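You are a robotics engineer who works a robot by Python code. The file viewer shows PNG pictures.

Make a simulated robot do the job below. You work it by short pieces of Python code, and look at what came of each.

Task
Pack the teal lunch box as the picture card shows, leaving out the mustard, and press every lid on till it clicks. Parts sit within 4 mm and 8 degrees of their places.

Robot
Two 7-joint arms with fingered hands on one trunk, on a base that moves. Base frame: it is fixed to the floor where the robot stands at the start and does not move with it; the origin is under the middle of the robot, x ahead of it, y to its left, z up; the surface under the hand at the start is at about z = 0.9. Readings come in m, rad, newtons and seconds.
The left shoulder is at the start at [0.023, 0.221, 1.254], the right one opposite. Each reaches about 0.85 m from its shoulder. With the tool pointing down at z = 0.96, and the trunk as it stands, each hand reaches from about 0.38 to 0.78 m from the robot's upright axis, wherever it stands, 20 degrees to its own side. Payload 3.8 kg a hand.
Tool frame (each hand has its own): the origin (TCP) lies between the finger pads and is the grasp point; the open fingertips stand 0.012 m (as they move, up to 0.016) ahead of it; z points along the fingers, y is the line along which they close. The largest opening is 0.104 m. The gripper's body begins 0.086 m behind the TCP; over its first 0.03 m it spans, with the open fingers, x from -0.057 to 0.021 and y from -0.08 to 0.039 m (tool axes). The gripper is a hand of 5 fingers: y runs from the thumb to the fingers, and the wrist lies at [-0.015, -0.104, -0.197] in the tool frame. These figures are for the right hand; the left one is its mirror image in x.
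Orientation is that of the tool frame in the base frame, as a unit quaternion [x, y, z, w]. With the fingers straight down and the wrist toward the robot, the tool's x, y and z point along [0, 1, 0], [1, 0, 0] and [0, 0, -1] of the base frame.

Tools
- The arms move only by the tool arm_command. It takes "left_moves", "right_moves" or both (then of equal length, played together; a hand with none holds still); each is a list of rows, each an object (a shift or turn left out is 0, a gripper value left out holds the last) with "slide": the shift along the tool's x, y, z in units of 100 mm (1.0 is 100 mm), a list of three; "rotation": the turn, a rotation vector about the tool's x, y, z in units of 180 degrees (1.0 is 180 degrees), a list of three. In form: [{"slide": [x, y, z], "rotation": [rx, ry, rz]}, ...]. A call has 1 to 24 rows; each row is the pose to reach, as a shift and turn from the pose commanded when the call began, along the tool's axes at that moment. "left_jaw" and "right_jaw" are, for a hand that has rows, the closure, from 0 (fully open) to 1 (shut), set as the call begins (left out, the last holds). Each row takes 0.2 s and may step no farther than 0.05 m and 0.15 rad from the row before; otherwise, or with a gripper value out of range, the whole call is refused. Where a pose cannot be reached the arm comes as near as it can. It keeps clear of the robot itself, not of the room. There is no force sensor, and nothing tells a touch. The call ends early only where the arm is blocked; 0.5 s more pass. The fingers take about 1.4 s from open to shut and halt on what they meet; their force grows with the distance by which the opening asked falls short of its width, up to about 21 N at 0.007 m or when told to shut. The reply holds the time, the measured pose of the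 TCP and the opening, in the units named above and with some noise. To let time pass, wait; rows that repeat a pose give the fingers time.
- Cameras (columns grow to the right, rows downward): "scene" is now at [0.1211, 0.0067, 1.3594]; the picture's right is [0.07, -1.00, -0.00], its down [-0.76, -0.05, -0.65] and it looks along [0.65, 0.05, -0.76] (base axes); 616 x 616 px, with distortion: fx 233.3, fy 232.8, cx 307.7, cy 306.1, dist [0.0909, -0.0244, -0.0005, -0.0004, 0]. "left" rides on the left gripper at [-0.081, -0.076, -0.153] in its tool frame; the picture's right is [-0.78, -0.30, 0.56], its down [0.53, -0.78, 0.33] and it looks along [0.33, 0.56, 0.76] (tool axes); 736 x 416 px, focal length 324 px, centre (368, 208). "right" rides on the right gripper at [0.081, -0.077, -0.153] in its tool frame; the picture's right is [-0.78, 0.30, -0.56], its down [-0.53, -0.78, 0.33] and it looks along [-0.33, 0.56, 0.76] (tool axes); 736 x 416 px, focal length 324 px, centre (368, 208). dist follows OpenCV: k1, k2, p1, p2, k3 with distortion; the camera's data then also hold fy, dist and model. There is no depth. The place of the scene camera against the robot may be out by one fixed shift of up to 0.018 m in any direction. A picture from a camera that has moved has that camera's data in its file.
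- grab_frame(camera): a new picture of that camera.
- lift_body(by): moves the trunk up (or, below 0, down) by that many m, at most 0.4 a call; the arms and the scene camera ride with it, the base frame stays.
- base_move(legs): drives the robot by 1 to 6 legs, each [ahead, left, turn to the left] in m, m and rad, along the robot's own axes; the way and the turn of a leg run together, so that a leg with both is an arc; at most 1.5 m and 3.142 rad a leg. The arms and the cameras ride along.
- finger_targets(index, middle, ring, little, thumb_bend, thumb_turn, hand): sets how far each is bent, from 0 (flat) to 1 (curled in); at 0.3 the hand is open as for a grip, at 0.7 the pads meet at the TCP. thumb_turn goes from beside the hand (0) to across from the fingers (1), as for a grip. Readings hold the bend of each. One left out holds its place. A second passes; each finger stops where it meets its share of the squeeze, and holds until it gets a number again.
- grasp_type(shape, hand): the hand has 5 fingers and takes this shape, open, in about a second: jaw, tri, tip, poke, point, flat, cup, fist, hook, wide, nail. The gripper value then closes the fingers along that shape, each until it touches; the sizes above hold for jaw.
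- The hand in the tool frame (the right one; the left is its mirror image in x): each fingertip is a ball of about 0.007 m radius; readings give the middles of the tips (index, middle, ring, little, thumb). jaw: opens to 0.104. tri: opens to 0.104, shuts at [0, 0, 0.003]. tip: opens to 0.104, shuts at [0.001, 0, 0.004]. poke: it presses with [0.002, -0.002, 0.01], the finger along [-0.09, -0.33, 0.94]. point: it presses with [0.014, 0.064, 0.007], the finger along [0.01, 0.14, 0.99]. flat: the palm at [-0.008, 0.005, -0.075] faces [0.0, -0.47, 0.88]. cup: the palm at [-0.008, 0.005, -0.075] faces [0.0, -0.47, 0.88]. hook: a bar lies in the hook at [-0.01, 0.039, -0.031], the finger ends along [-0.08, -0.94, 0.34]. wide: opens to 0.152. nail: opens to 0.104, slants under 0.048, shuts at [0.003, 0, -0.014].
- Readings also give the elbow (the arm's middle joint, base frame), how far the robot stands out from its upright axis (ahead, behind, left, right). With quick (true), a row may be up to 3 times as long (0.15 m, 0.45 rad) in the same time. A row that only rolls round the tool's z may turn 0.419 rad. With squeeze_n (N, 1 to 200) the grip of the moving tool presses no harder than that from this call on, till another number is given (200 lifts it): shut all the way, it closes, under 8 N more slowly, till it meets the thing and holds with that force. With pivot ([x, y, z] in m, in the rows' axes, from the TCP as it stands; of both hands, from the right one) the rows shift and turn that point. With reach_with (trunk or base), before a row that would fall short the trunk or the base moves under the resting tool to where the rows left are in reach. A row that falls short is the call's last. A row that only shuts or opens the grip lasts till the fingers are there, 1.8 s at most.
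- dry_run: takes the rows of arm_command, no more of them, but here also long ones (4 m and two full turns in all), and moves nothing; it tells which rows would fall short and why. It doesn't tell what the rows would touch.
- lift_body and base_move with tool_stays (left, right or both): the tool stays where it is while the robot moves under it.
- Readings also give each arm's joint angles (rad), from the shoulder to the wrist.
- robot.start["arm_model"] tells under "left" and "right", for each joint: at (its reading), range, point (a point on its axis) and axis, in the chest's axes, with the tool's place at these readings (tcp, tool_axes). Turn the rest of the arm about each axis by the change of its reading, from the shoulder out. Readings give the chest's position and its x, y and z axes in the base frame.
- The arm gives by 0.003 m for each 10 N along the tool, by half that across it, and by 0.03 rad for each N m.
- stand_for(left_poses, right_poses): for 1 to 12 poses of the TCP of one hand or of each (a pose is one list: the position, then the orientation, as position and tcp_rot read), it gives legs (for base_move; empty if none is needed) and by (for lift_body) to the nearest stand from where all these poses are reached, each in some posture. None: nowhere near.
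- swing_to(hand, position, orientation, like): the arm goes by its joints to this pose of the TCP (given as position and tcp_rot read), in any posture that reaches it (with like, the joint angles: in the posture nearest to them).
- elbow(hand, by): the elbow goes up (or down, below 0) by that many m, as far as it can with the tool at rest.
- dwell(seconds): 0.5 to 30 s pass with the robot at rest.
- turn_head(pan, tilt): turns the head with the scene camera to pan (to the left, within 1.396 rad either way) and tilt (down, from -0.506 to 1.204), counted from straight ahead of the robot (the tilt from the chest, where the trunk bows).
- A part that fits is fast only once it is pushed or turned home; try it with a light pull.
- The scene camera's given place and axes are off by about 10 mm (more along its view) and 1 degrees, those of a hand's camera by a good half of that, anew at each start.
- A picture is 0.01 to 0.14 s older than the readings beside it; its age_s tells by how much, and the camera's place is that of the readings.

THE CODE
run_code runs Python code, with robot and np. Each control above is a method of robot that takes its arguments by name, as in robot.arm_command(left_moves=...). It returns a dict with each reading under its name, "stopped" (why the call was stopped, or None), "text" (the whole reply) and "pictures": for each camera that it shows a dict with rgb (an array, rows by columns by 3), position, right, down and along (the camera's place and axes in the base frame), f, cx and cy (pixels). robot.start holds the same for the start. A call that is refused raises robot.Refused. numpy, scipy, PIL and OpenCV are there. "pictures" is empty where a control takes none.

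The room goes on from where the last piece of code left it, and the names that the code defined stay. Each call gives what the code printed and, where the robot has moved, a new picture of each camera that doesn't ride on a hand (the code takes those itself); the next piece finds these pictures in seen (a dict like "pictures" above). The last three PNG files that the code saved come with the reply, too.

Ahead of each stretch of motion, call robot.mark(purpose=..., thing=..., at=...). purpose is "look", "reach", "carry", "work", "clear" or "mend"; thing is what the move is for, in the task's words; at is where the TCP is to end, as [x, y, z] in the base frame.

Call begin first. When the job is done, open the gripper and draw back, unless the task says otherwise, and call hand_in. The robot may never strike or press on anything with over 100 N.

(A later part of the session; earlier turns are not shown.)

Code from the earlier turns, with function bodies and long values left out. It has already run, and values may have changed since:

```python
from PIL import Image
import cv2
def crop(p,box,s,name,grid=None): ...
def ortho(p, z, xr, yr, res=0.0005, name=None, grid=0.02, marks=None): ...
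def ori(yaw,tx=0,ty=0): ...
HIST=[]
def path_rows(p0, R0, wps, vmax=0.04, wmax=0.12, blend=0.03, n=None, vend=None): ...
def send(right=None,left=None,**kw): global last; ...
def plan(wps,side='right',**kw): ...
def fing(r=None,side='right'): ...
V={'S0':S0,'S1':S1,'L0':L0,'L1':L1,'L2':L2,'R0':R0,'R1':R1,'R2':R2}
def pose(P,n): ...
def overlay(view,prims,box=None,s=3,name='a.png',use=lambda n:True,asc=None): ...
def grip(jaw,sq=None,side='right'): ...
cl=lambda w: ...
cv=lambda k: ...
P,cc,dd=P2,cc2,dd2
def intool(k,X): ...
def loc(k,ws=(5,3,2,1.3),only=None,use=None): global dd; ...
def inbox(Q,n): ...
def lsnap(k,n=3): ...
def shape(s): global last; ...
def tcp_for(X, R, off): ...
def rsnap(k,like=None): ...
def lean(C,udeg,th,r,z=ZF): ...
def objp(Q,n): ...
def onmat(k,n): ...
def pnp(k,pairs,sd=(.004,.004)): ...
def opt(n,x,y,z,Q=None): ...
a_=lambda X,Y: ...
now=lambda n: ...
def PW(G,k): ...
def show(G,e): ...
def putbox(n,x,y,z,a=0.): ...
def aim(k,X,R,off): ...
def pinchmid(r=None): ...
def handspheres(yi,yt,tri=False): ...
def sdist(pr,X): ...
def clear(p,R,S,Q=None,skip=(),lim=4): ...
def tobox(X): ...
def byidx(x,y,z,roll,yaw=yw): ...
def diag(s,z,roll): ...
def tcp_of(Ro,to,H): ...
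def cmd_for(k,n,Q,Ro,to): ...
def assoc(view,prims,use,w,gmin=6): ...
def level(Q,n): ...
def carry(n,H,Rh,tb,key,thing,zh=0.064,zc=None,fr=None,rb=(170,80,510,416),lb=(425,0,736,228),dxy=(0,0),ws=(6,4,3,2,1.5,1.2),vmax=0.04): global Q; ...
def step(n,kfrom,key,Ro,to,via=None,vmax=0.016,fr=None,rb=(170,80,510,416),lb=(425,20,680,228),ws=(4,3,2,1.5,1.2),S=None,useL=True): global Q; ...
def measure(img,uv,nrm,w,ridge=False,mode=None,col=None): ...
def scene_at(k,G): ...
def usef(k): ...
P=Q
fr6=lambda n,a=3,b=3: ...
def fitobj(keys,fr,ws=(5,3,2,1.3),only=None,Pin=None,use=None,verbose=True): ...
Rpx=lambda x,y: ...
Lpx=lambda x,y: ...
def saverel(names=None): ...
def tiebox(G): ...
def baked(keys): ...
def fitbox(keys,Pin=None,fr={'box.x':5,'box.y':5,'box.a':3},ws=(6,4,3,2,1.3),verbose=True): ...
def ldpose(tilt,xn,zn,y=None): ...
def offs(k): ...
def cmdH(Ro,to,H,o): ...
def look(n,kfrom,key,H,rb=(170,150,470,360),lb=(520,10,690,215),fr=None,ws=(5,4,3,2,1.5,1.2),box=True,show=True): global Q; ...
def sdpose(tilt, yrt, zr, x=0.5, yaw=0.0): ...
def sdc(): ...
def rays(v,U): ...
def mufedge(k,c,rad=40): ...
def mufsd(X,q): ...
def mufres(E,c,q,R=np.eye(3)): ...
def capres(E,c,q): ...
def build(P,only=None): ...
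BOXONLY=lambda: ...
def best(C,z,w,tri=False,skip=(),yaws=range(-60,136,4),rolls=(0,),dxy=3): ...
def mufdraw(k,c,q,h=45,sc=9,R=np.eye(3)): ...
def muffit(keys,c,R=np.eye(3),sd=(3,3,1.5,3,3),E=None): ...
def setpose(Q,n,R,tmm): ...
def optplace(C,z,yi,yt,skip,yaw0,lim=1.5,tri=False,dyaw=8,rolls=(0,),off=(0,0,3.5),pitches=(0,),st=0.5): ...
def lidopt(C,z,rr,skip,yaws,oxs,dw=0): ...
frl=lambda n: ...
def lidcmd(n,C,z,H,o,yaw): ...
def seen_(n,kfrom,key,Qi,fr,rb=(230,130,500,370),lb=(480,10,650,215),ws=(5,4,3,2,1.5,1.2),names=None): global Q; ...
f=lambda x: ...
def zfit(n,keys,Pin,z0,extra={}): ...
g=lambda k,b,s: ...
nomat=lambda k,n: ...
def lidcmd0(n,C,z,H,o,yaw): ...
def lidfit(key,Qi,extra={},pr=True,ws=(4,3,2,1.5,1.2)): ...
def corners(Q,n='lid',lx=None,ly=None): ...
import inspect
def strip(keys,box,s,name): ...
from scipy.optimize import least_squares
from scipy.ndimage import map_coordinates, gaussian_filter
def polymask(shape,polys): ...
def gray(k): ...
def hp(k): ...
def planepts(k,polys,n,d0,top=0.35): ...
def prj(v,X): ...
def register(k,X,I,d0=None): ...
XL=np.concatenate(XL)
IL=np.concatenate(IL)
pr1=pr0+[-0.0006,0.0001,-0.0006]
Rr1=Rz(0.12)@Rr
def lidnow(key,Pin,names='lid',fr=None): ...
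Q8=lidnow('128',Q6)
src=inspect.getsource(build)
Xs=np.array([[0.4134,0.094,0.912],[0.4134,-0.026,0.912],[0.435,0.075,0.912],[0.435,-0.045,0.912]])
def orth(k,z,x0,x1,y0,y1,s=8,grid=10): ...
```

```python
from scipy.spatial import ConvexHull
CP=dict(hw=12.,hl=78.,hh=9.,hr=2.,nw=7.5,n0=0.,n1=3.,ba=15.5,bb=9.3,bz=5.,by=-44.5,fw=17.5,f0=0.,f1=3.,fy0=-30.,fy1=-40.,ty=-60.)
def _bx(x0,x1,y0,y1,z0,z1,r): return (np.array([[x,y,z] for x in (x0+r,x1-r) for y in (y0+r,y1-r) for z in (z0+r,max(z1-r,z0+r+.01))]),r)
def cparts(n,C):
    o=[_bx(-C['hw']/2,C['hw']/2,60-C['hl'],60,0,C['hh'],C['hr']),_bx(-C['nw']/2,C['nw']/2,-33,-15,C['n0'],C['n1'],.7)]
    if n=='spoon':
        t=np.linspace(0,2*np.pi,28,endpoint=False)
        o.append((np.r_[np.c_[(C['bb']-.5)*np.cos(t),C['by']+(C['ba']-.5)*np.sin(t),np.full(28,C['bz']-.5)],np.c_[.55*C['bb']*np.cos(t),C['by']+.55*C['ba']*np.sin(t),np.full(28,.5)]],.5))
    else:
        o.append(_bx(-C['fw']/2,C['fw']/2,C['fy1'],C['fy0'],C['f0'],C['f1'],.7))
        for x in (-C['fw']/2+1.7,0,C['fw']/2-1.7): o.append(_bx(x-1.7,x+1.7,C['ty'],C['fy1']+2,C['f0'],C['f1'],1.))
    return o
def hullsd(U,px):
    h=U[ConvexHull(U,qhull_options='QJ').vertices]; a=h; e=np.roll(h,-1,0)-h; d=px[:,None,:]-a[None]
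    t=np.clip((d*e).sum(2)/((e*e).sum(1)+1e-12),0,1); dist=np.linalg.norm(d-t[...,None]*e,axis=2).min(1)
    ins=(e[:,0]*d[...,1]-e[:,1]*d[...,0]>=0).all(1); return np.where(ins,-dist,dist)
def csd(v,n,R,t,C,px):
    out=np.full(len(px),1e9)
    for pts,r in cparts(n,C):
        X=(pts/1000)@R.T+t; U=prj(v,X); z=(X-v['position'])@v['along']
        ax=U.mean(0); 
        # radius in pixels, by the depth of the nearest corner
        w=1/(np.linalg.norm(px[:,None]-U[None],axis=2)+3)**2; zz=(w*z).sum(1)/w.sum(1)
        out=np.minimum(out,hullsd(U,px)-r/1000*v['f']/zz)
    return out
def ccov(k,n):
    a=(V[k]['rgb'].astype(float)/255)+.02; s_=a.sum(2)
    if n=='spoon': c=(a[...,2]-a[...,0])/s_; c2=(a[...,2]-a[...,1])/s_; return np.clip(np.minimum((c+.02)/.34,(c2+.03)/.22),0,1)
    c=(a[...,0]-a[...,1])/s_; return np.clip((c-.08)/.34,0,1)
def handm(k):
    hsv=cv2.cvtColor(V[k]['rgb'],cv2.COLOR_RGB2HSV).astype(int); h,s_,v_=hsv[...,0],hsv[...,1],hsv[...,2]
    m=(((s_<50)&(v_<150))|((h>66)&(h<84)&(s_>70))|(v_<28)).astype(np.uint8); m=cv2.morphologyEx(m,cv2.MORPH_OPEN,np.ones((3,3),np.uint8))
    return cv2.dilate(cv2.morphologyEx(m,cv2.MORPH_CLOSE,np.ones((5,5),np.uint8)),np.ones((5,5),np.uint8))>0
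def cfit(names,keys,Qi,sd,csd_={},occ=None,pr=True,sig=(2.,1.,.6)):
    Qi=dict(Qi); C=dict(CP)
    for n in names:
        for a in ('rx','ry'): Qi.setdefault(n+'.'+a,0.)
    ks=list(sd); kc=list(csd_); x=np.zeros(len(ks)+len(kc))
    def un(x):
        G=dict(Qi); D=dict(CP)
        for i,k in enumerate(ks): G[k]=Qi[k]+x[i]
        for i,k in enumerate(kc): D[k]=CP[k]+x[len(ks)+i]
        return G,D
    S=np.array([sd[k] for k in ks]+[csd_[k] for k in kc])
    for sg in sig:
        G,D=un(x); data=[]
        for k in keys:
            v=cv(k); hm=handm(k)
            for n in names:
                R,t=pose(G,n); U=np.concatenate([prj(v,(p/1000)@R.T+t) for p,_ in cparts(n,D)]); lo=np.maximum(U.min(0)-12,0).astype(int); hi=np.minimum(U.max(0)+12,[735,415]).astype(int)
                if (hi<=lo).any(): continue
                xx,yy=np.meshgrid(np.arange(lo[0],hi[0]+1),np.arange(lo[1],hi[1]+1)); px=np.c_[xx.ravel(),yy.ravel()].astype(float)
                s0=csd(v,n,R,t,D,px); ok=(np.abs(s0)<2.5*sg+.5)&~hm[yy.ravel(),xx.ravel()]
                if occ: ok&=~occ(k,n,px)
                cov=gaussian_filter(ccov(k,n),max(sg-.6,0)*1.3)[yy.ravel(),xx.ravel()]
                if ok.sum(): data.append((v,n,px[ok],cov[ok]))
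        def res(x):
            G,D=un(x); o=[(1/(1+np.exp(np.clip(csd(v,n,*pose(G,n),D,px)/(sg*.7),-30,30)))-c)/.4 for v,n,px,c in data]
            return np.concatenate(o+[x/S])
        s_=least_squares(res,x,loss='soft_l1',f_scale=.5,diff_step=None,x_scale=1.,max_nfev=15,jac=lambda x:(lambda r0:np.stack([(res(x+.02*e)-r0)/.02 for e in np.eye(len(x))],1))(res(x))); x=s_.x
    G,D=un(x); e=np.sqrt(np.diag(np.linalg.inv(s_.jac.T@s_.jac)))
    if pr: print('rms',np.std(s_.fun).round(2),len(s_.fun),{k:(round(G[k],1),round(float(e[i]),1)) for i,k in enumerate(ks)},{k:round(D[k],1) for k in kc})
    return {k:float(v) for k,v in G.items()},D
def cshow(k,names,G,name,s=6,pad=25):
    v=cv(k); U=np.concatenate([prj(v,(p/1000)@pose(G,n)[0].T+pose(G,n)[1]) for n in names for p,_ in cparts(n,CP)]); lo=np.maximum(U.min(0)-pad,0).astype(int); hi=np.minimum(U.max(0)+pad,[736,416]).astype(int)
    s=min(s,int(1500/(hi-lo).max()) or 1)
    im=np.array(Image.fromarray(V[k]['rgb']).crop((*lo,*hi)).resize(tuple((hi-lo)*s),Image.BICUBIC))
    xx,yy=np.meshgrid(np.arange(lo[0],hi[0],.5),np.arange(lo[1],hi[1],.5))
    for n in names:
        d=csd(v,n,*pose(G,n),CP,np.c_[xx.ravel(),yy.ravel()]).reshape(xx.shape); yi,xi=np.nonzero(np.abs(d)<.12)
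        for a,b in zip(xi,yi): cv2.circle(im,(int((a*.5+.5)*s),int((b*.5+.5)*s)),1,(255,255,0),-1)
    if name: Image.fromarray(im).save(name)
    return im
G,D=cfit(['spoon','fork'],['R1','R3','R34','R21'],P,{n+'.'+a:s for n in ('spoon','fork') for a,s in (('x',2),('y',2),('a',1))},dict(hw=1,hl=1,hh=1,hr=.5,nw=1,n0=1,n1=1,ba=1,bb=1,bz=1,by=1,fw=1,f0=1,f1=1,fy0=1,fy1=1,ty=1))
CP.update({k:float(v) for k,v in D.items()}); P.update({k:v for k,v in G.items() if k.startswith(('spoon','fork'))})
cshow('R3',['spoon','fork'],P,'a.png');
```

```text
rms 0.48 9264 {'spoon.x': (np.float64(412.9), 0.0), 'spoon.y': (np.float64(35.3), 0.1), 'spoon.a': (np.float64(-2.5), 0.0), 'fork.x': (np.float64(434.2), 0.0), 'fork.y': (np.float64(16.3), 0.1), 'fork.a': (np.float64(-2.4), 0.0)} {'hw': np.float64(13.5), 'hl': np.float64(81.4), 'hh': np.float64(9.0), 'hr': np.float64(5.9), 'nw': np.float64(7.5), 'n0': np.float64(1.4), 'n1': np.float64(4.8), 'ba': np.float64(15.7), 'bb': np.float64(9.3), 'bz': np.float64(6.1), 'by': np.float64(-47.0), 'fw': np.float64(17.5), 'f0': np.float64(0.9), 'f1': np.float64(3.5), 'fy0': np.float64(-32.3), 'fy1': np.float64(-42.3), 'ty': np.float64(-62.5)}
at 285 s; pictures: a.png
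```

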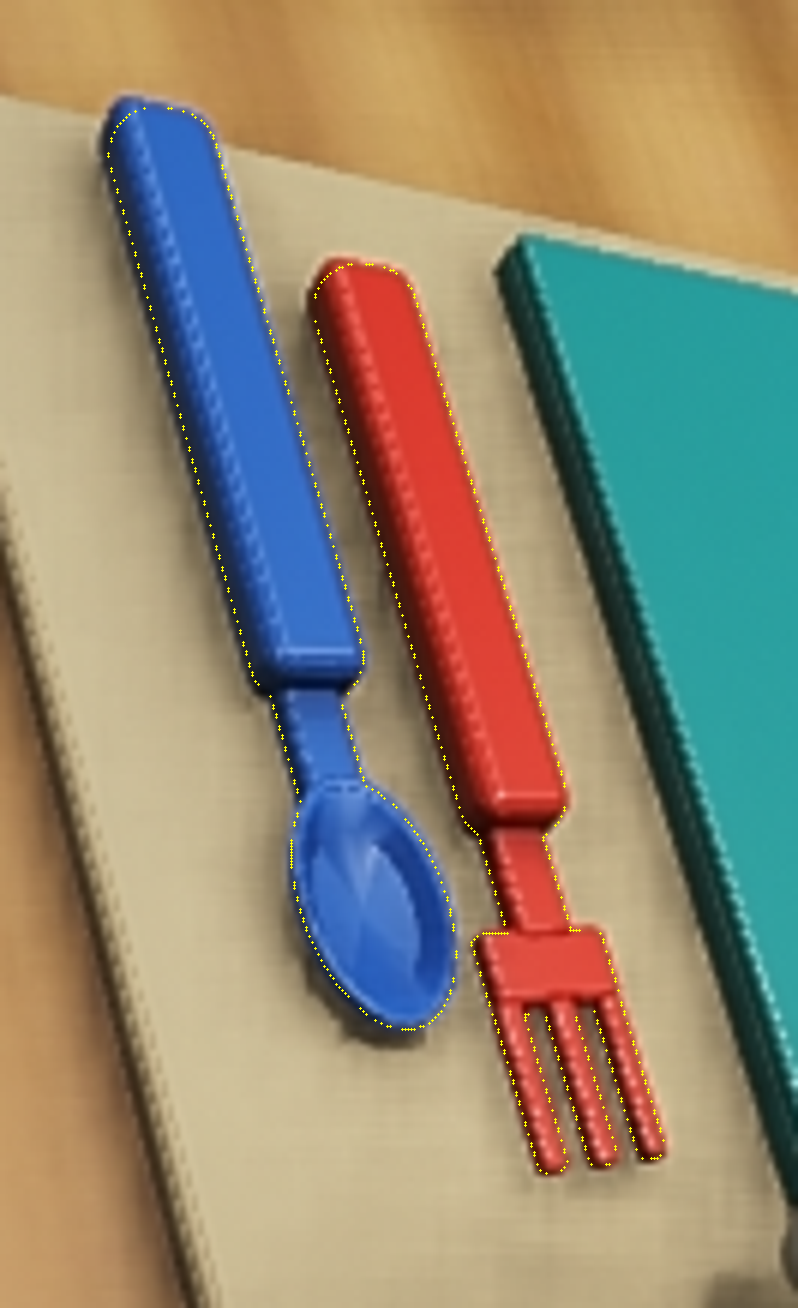

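```python
CP.update(hw=12.,hl=78.,hh=9.,hr=2.,by=-45.,fy0=-30.3,fy1=-40.3,ty=-60.5)
for n in ('spoon','fork'): P[n+'.y']-=1.3
G,D=cfit(['spoon','fork'],['R1','R3','R34','R21'],P,{n+'.'+a:s for n in ('spoon','fork') for a,s in (('x',2),('y',2),('a',1))},dict(hw=1,hl=1,hh=1,nw=1,n0=1,n1=1,ba=1,bb=1,bz=1,by=1,fw=1,f0=1,f1=1,fy0=1,fy1=1,ty=1),sig=(.6,.5))
CP.update({k:float(v) for k,v in D.items()}); P.update({k:v for k,v in G.items() if k.startswith(('spoon','fork'))})
cshow('R3',['spoon','fork'],P,'a.png');
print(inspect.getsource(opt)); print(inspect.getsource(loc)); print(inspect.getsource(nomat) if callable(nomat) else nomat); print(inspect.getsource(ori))
```

```text
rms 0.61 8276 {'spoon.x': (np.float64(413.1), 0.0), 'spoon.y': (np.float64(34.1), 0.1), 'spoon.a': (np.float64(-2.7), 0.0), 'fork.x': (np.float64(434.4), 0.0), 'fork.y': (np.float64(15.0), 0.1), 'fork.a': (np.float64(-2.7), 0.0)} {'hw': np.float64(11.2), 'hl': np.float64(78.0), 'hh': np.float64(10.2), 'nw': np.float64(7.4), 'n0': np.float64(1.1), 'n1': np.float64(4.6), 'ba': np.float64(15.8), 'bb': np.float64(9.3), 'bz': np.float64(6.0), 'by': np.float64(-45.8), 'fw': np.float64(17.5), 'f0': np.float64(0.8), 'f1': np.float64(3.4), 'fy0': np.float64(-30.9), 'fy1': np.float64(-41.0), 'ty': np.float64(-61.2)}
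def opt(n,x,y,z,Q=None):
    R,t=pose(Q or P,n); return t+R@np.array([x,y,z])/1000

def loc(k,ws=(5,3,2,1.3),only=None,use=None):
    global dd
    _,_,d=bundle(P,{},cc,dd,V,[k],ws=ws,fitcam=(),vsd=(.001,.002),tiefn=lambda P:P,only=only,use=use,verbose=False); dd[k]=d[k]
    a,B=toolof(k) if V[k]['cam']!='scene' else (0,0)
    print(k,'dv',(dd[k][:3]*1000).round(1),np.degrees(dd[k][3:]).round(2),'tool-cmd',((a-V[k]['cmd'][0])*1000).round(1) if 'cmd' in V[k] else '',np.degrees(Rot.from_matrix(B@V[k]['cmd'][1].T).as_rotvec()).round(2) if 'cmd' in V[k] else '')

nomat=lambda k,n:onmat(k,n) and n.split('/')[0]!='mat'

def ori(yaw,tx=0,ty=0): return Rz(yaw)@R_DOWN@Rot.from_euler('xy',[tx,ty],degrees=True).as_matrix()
at 285 s; pictures: a.png
```

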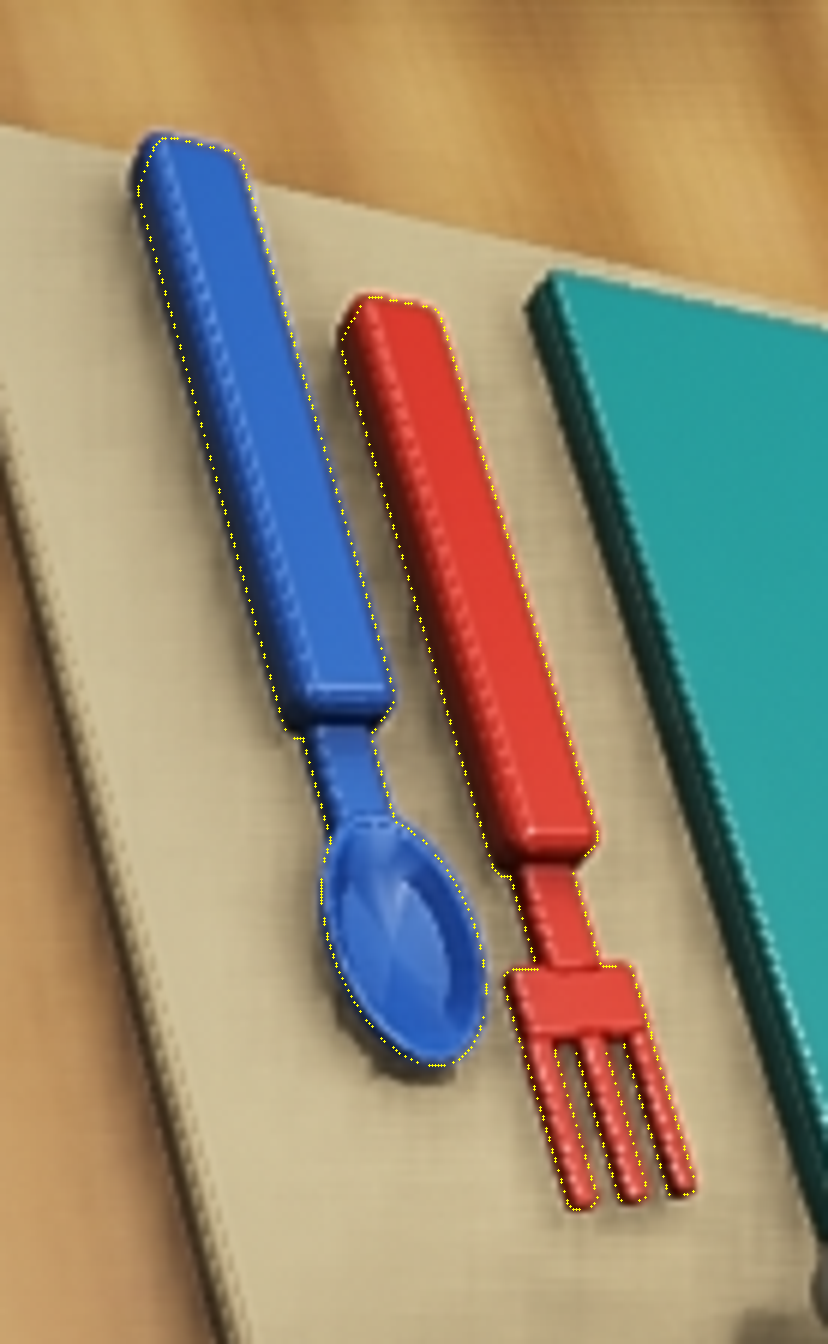

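```python
Rs=ori(P['spoon.a'])
Xg=opt('spoon',0,50.5,0)*1000; print(Xg)
hov=tcp_for(Xg,Rs,(0,-0.7,12.0))+[0,0,0.050]
pa=pr1+[0,0,-0.0008]
rows=path_rows(pa,Rr1,[(pa+[0,-0.003,0.032],Rr1),(np.array([0.43,0.135,1.005]),Rs),(hov,Rs)],vmax=0.04,blend=[0.015,0.04])
print(len(rows)); 
robot.mark(purpose='clear',thing='green lid of the lunch box',at=[float(v) for v in pa+[0,0,0.03]])
r=send(right=[(pa,Rr1),(pa,Rr1)],right_jaw=cl(62)); fing(r)
assert r['right_grip_width']>0.056
robot.mark(purpose='reach',thing='spoon',at=[float(v) for v in hov-[0,0,0.05]])
r=send(right=rows)
shape('tip')
rsnap('R129'); lsnap('L129'); dd['L129']=dd['L123'].copy()
Image.fromarray(V['R129']['rgb']).resize((1472,832),Image.BICUBIC).save('a.png')
Image.fromarray(V['L129']['rgb']).resize((1472,832),Image.BICUBIC).save('b.png')
```

```text
[415.5232  84.502  907.114 ]
9
right t 286.0 stopped None pos [0.4778 0.2851 0.9753] err mm [-1.   0.7  1.1] deg [ 0.09  0.18 -0.13] w 0.051 q [1.653, 0.194, -1.812, 1.679, 0.925, -1.36, 1.696]
tri [0.5, 0.5, 1.0, 1.0, 0.5, 1.0] [[9.4, 32.9, 4.7], [-8.6, 33.2, 3.9], [-23.8, -4.1, -64.8], [-37.0, -6.3, -69.3], [1.2, -33.9, 3.0]]
Traceback (most recent call last):
  File "code178", line 9, in <module>
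    assert r['right_grip_width']>0.056
           ^^^^^^^^^^^^^^^^^^^^^^^^^^^
AssertionError
at 286 s; pictures: scene
```

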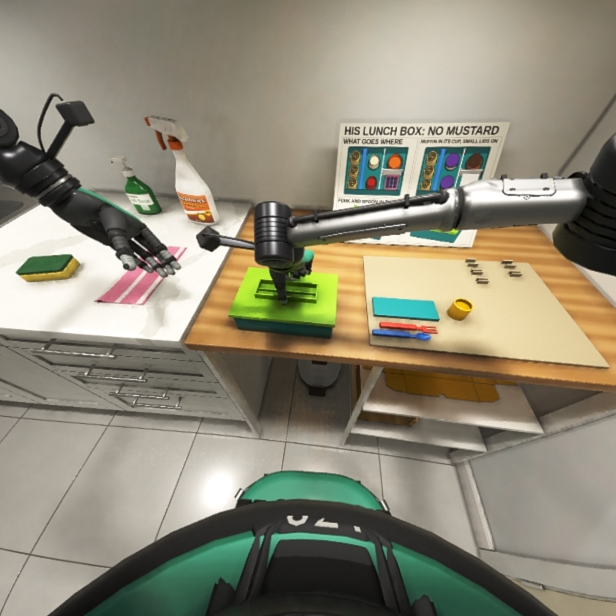

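```python
rr=robot.grab_frame(camera='right'); print(rr.get('right_grip_width'),rr.get('right_fingertips'))
w=rr.get('right_grip_width')
if w is not None and w>0.056:
    robot.mark(purpose='reach',thing='spoon',at=[float(v) for v in hov-[0,0,0.05]])
    r=send(right=rows)
    shape('tip')
    rsnap('R129'); lsnap('L129'); dd['L129']=dd['L123'].copy()
    Image.fromarray(V['R129']['rgb']).resize((1472,832),Image.BICUBIC).save('a.png')
    Image.fromarray(V['L129']['rgb']).resize((1472,832),Image.BICUBIC).save('b.png')
else: Image.fromarray(rr['pictures']['right']['rgb']).resize((1472,832),Image.BICUBIC).save('a.png')
```

```text
None None
at 286 s; pictures: a.png
```

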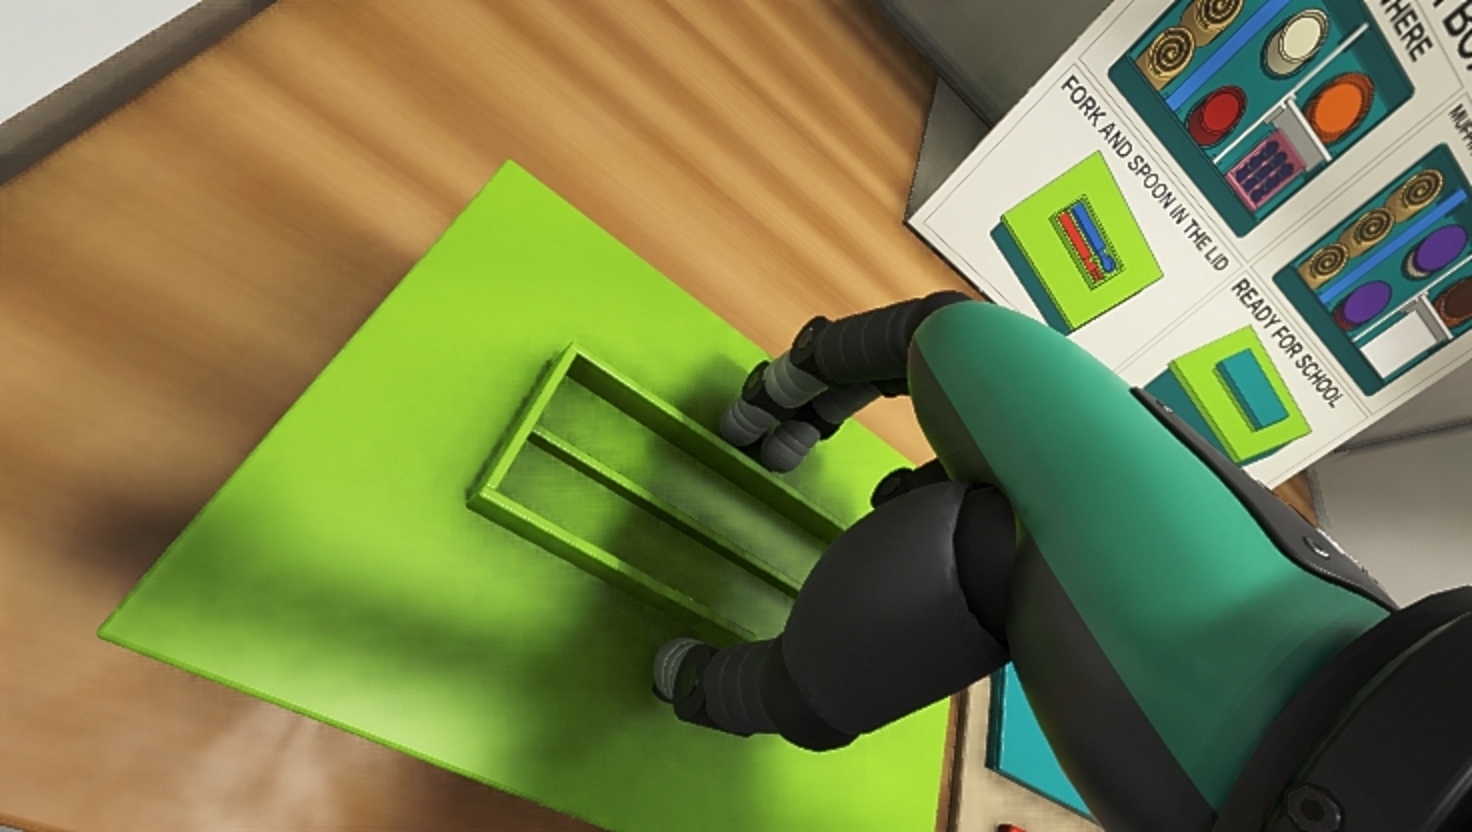

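```python
robot.mark(purpose='reach',thing='spoon',at=[float(v) for v in hov-[0,0,0.05]])
r=send(right=rows)
shape('tip')
rsnap('R129'); lsnap('L129'); dd['L129']=dd['L123'].copy()
Image.fromarray(V['R129']['rgb']).resize((1472,832),Image.BICUBIC).save('a.png')
Image.fromarray(V['L129']['rgb']).resize((1472,832),Image.BICUBIC).save('b.png')
```

```text
right t 289.1 stopped None pos [0.4165 0.0844 0.9698] err mm [ 0.3 -0.1  0.7] deg [0.08 0.08 0.29] w 0.063 q [1.73, 0.925, -1.965, 2.29, 0.744, -1.26, 1.62]
tip [0.31, 0.92, 0.95, 0.96, 0.37, 0.98] [[1.2, 58.5, 1.7], [-9.3, -2.6, -45.5], [-25.0, -6.6, -55.2], [-35.8, -8.8, -62.2], [0.6, -59.5, 0.8]]
at 291 s; pictures: scene, a.png, b.png
```

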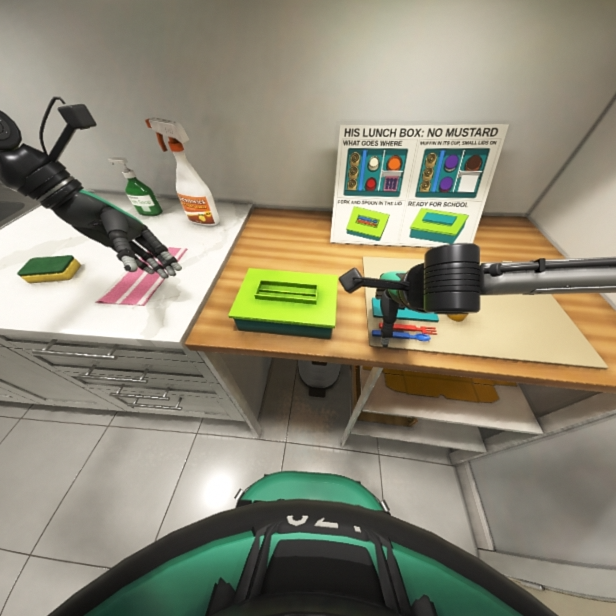

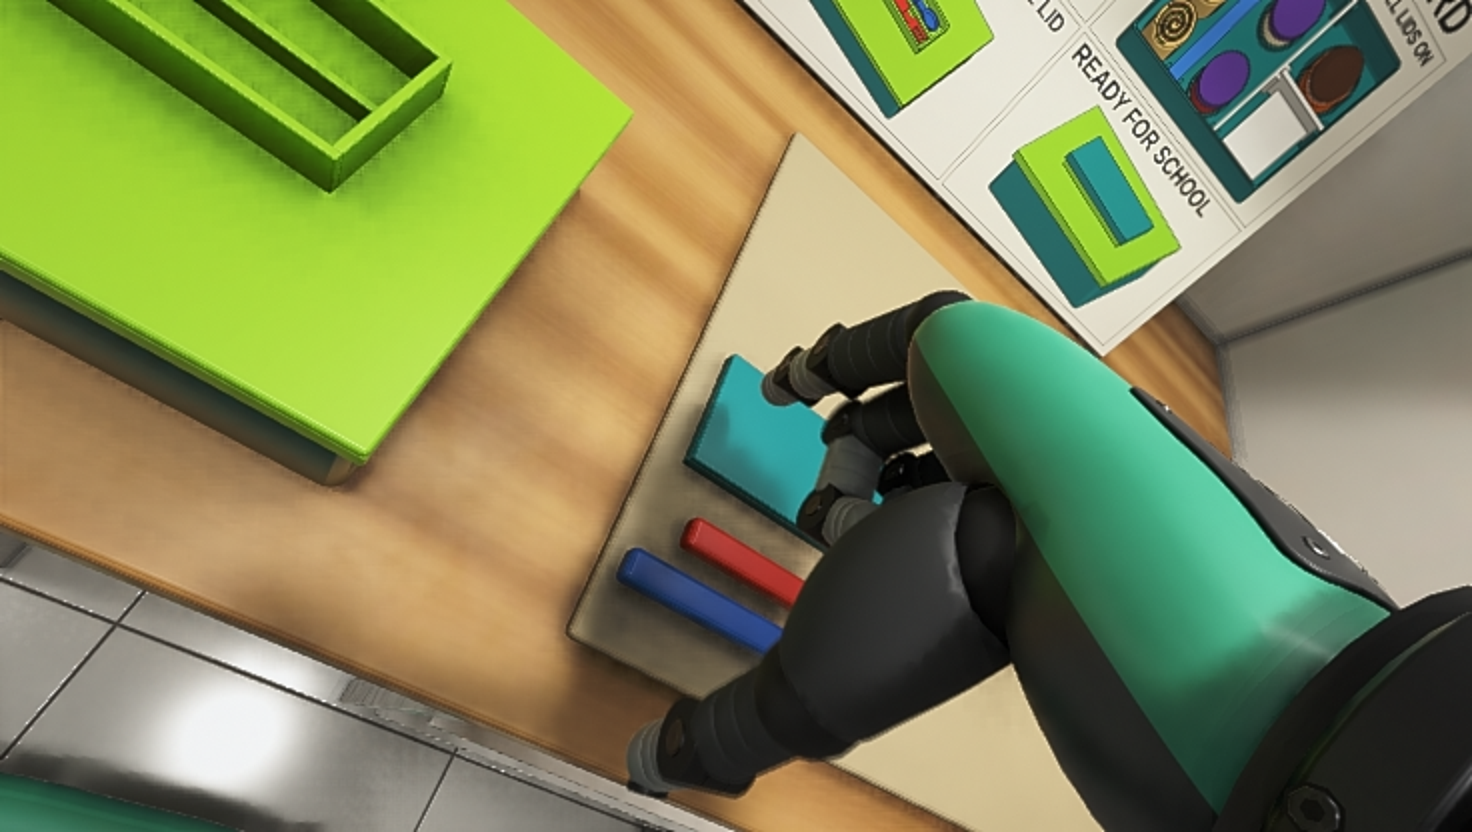

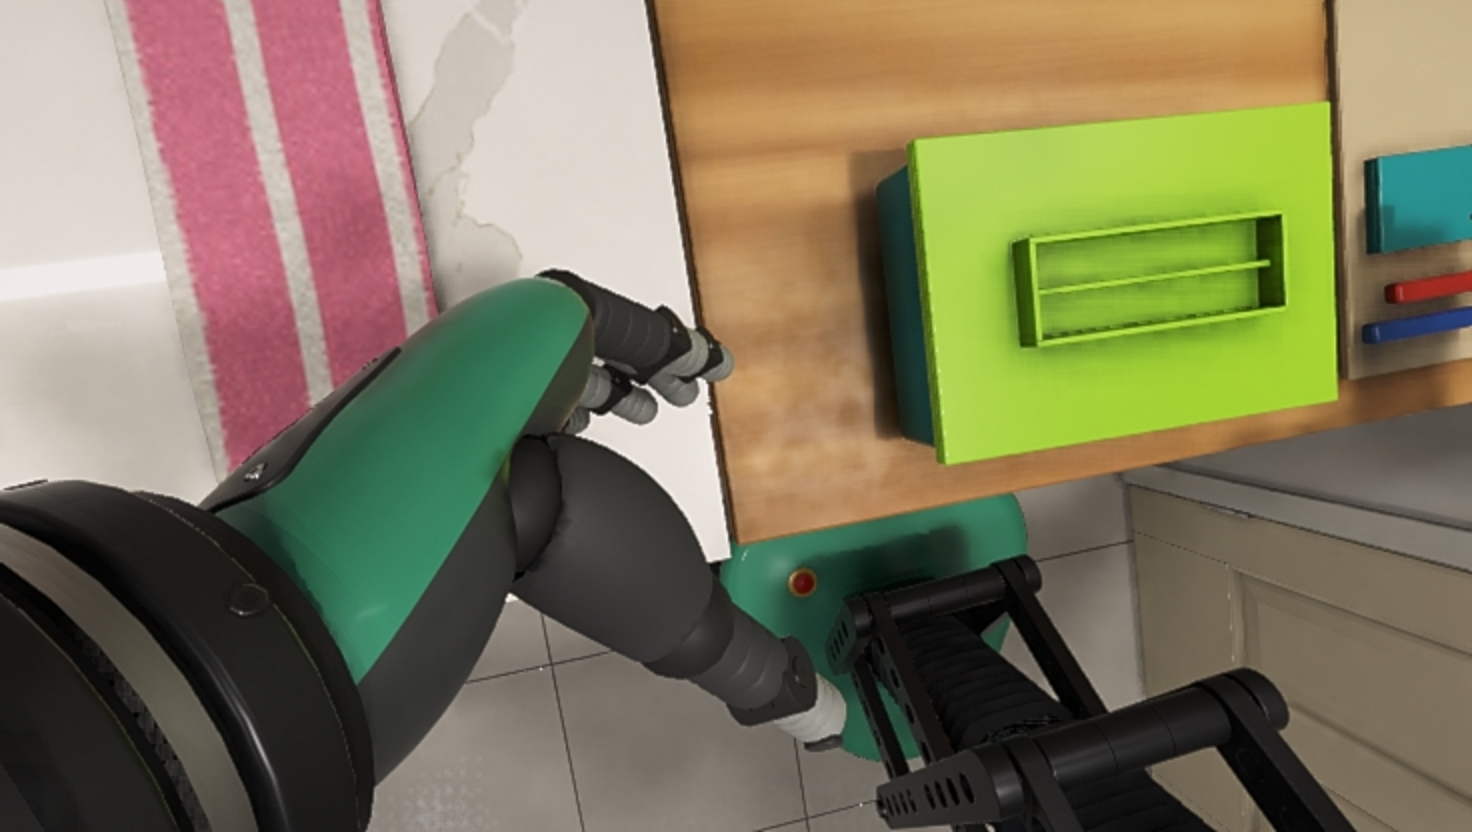

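```python
d,e1,e2=register('L129',XL,IL,dd['L123']); print(((d-dd['L123'])*np.r_[[1000]*3,[57.3]*3]).round(2),e1); dd['L129']=d
Q=dict(P); Q.update({k:v for k,v in Q8.items() if k.startswith('lid.')}); Q.update({'lid.z':951.8,'lid.rx':0.,'lid.ry':0.})
Q=fitobj(['L129'],{'lid.x':2,'lid.y':2,'lid.a':1},ws=(3,2,1.5,1.2),Pin=Q); print(inbox(Q,'lid'))
P.update({k:v for k,v in Q.items() if k.startswith('lid.')})
LC=lambda k,n:n.split('/')[0] in ('lid','cov')
loc('R129',use=LC)
overlay(cv('R129'),build(P),None,2,'a.png')
G,_=cfit(['spoon','fork'],['R129','L129'],P,{n+'.'+a:s for n in ('spoon','fork') for a,s in (('x',2),('y',2),('a',.3))},sig=(1,.6))
cshow('R129',['spoon','fork'],G,'b.png');
print(intool('R129',opt('spoon',0,50.5,0,G)*1000))
```

```text
[ 0.04 -0.1  -0.03 -0.   -0.01 -0.  ] 0.038676496699036424
{'L129': (404, 0.2)}
lid.x 477.97(0.1); lid.y 285.05(0.1); lid.a -3.46(0.1)
x 0.4 y 0.2 z 951.8 tilt 0.0 0.0 yaw -0.1
R129 dv [ 0.6 -0.8 -0.8] [-0.02 -0.08  0.11] tool-cmd [1.2 0.9 0.1] [0.26 0.12 0.11]
rms 0.42 2164 {'spoon.x': (np.float64(413.2), 0.1), 'spoon.y': (np.float64(31.9), 0.1), 'spoon.a': (np.float64(-2.4), 0.1), 'fork.x': (np.float64(434.8), 0.1), 'fork.y': (np.float64(13.8), 0.1), 'fork.a': (np.float64(-2.3), 0.2)} {}
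[-3.3225 -1.8688 62.0902]
at 291 s; pictures: a.png, b.png
```

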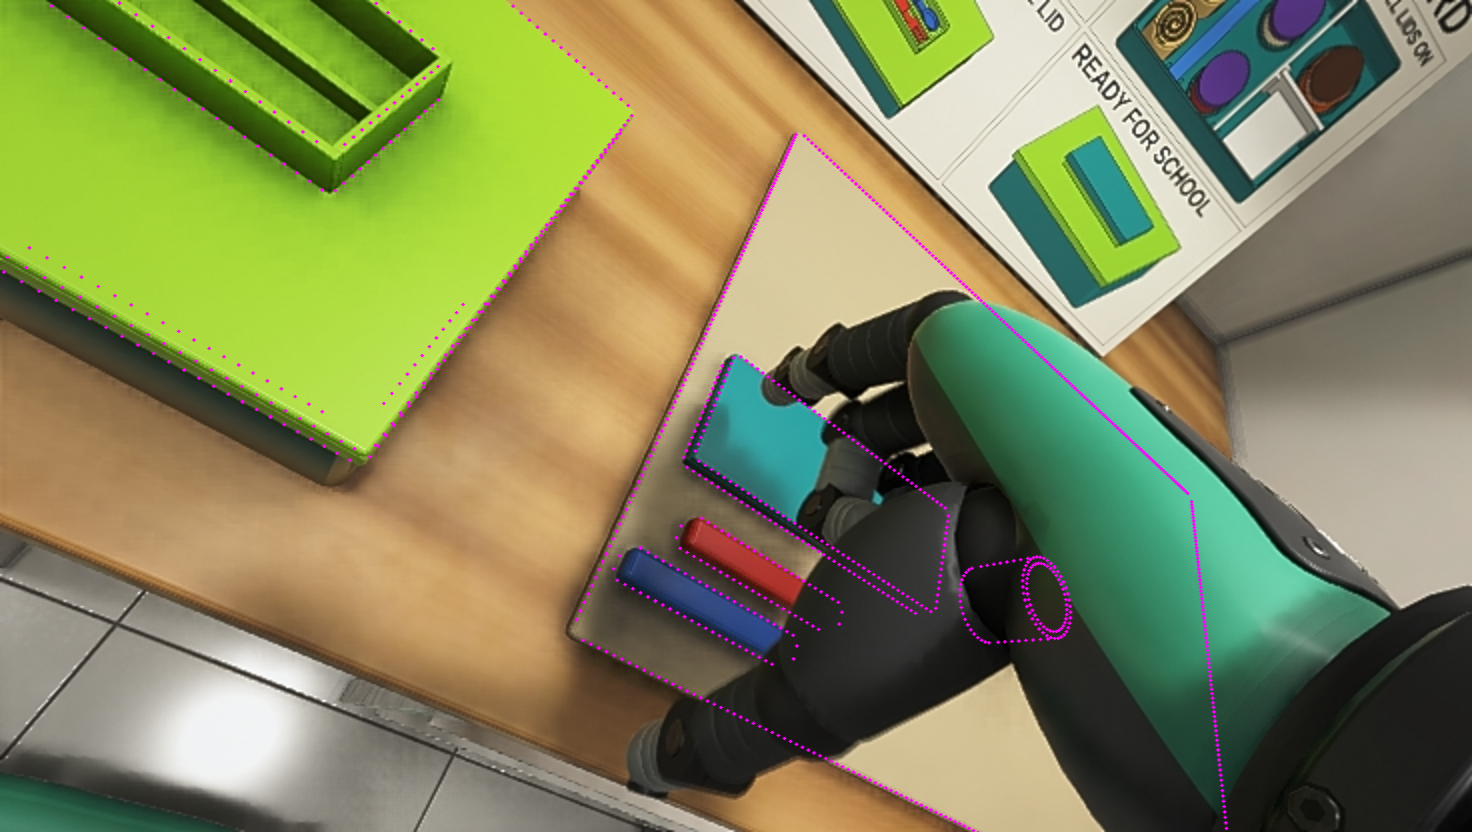

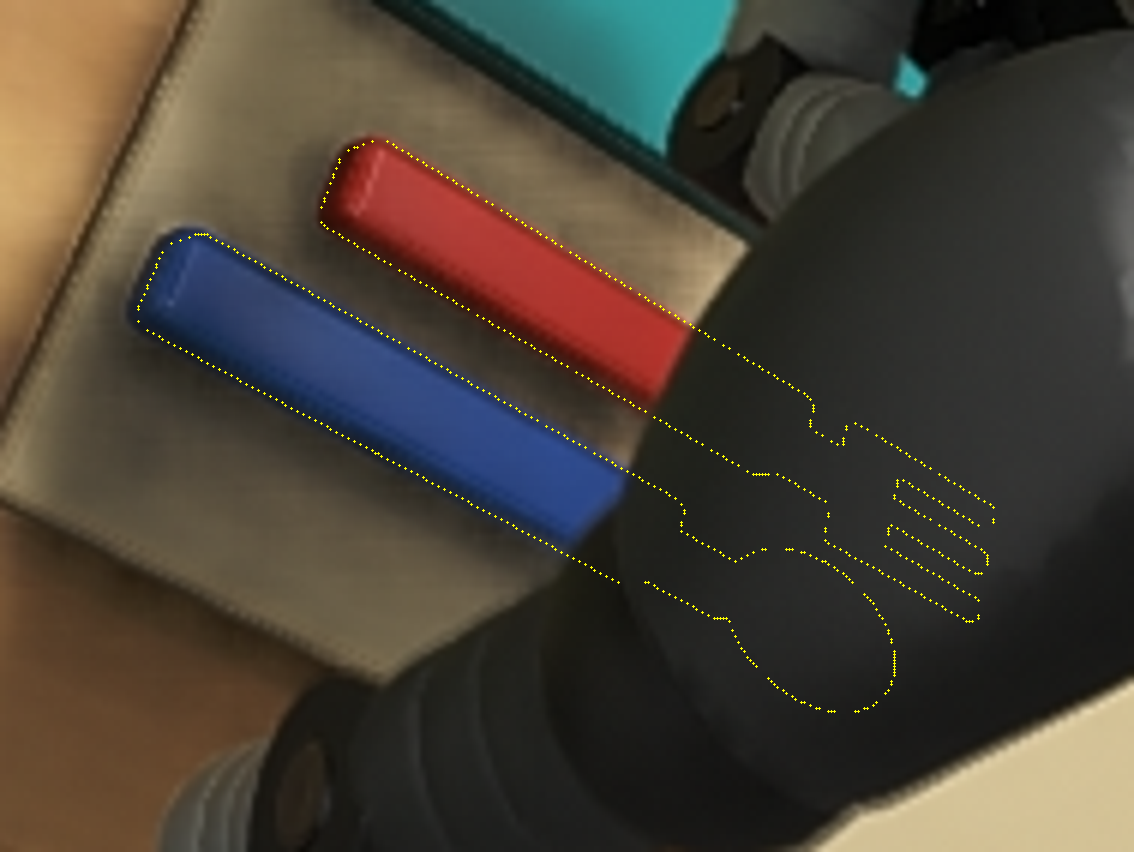

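```python
P.update({'spoon.x':413.2,'fork.x':434.6,'spoon.a':-2.55,'fork.a':-2.5})
Rs=ori(P['spoon.a']); Xg=opt('spoon',0,50.7,0)*1000
pg=aim('R129',Xg,Rs,(0,-0.6,12.0)); print(pg)
robot.mark(purpose='reach',thing='spoon',at=[float(v) for v in pg])
r=send(right=plan([(pg+[0,0,0.011],Rs)],n=7),right_jaw=cl(24)); fing(r)
rsnap('R130',like='R129'); lsnap('L130'); dd['L130']=dd['L129'].copy()
loc('R130',use=LC)
print(intool('R130',Xg))
overlay(cv('R130'),build(P),(260,150,480,360),6,'a.png')
crop(V['L130'],(640,60,736,220),8,'b.png')
```

```text
[0.4148 0.0838 0.919 ]
right t 292.5 stopped None pos [0.418  0.083  0.9299] err mm [ 3.2 -0.8 -0.1] deg [0.08 0.08 0.12] w 0.023 q [1.635, 0.902, -2.004, 2.244, 0.623, -1.223, 1.667]
tip [0.61, 0.93, 0.95, 0.96, 0.61, 1.0] [[0.3, 18.1, 4.5], [-7.9, -3.1, -47.6], [-25.0, -6.6, -55.2], [-35.8, -8.8, -62.2], [0.2, -21.0, 3.0]]
R130 dv [ 0.4 -1.  -0.1] [0.02 0.05 0.01] tool-cmd [ 1.8  0.4 -1.1] [0.17 0.09 0.  ]
[ 0.3502 -1.1373 21.8272]
at 293 s; pictures: scene, a.png, b.png
```

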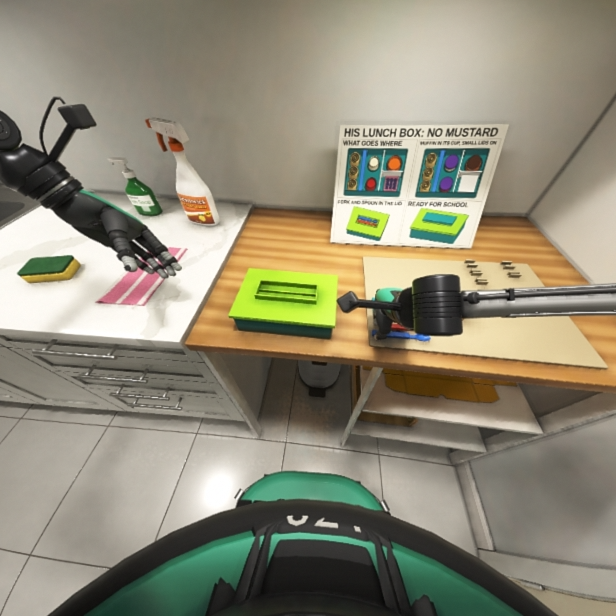

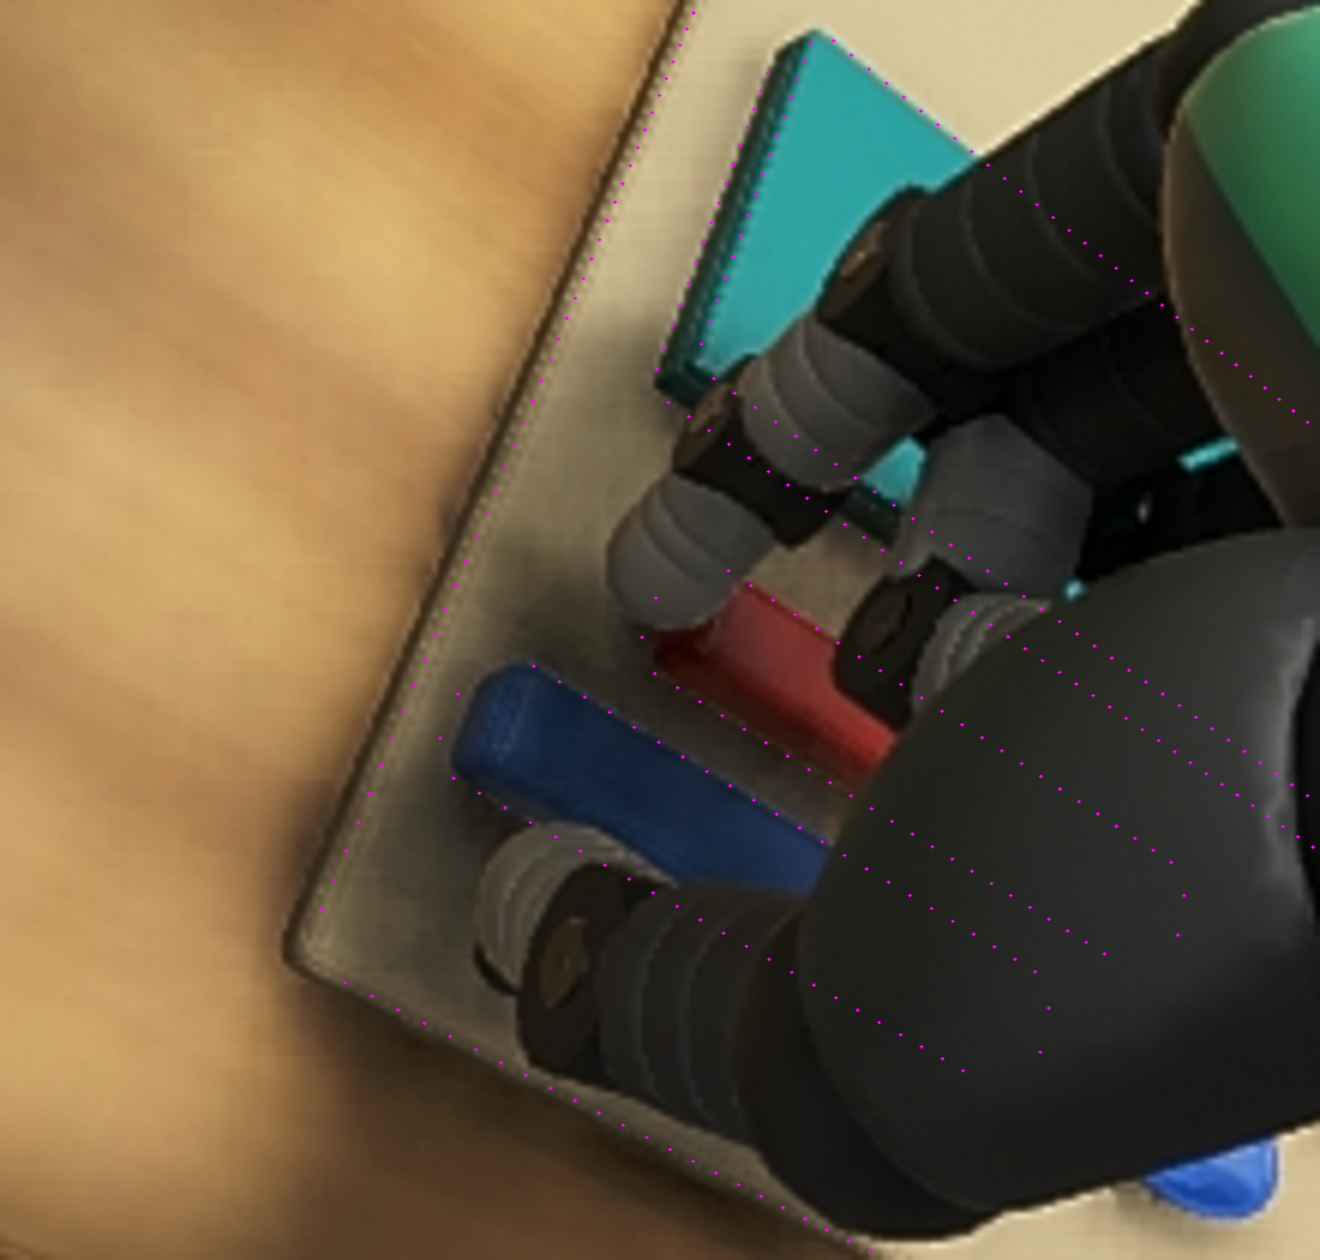

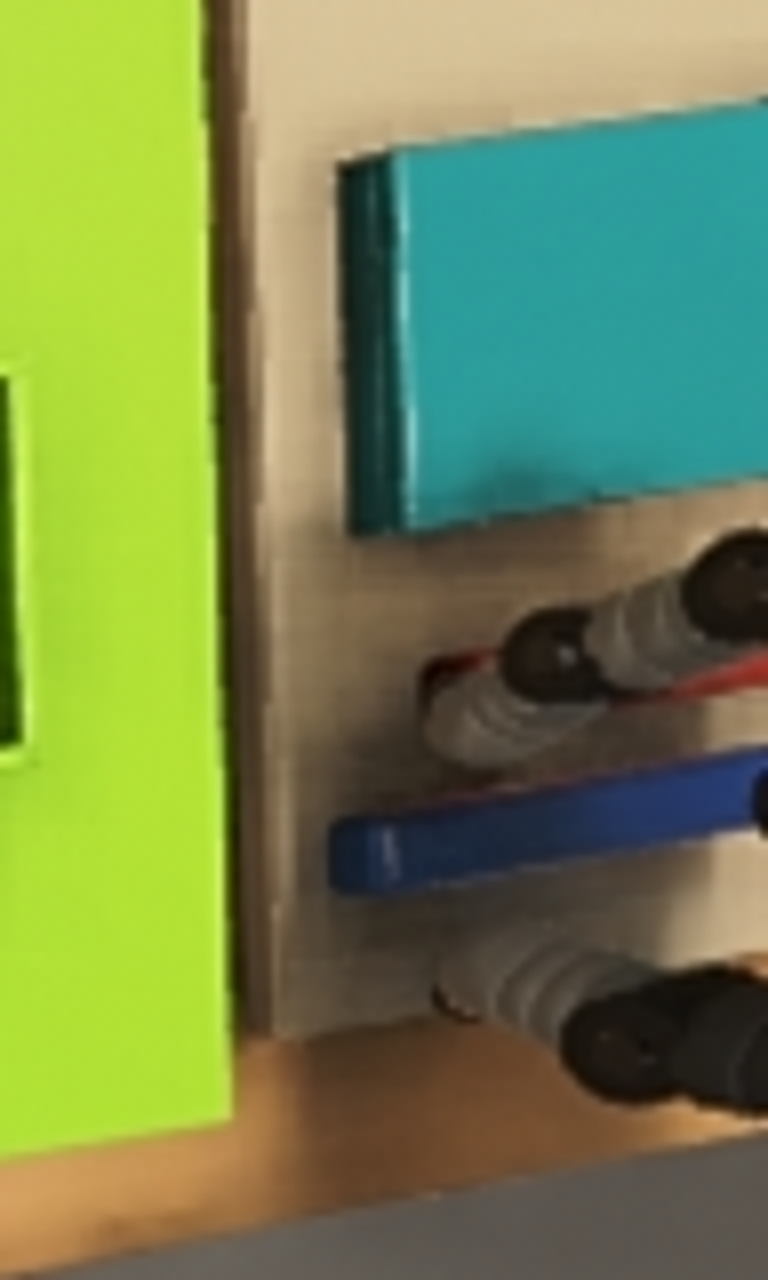

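```python
pg=aim('R130',Xg,Rs,(0,-1.0,12.3)); print(pg)
robot.mark(purpose='reach',thing='spoon',at=[float(v) for v in pg])
r=send(right=plan([(pg,Rs)],n=3))
r=grip(1.0,9)
rsnap('R131',like='R130'); lsnap('L131'); dd['L131']=dd['L129'].copy()
loc('R131',use=LC)
print(intool('R131',Xg))
overlay(cv('R131'),build(P),(260,150,500,380),5,'a.png')
crop(V['L131'],(640,60,736,220),8,'b.png')
```

```text
[0.4147 0.0842 0.9205]
right t 293.6 stopped None pos [0.4163 0.0836 0.9216] err mm [ 1.6 -0.6  1.1] deg [0.08 0.08 0.12] w 0.0225 q [1.634, 0.887, -2.032, 2.232, 0.599, -1.21, 1.693]
right t 295.1 stopped None pos [0.416  0.0836 0.9218] err mm [ 1.3 -0.6  1.3] deg [ 0.08  0.08 -0.04] w 0.005 q [1.634, 0.887, -2.032, 2.232, 0.6, -1.21, 1.693]
tip [0.66, 0.97, 0.99, 1.0, 0.66, 1.0] [[2.5, 9.7, 4.7], [-8.3, -4.0, -52.9], [-25.3, -6.8, -60.7], [-35.9, -7.7, -67.8], [0.2, -12.3, 3.4]]
R131 dv [ 0.9 -0.9 -0.5] [ 0.07 -0.08 -0.12] tool-cmd [ 2.5  0.1 -0.9] [0.11 0.05 0.2 ]
[ 0.3203 -1.7265 12.4971]
at 295 s; pictures: scene, a.png, b.png
```

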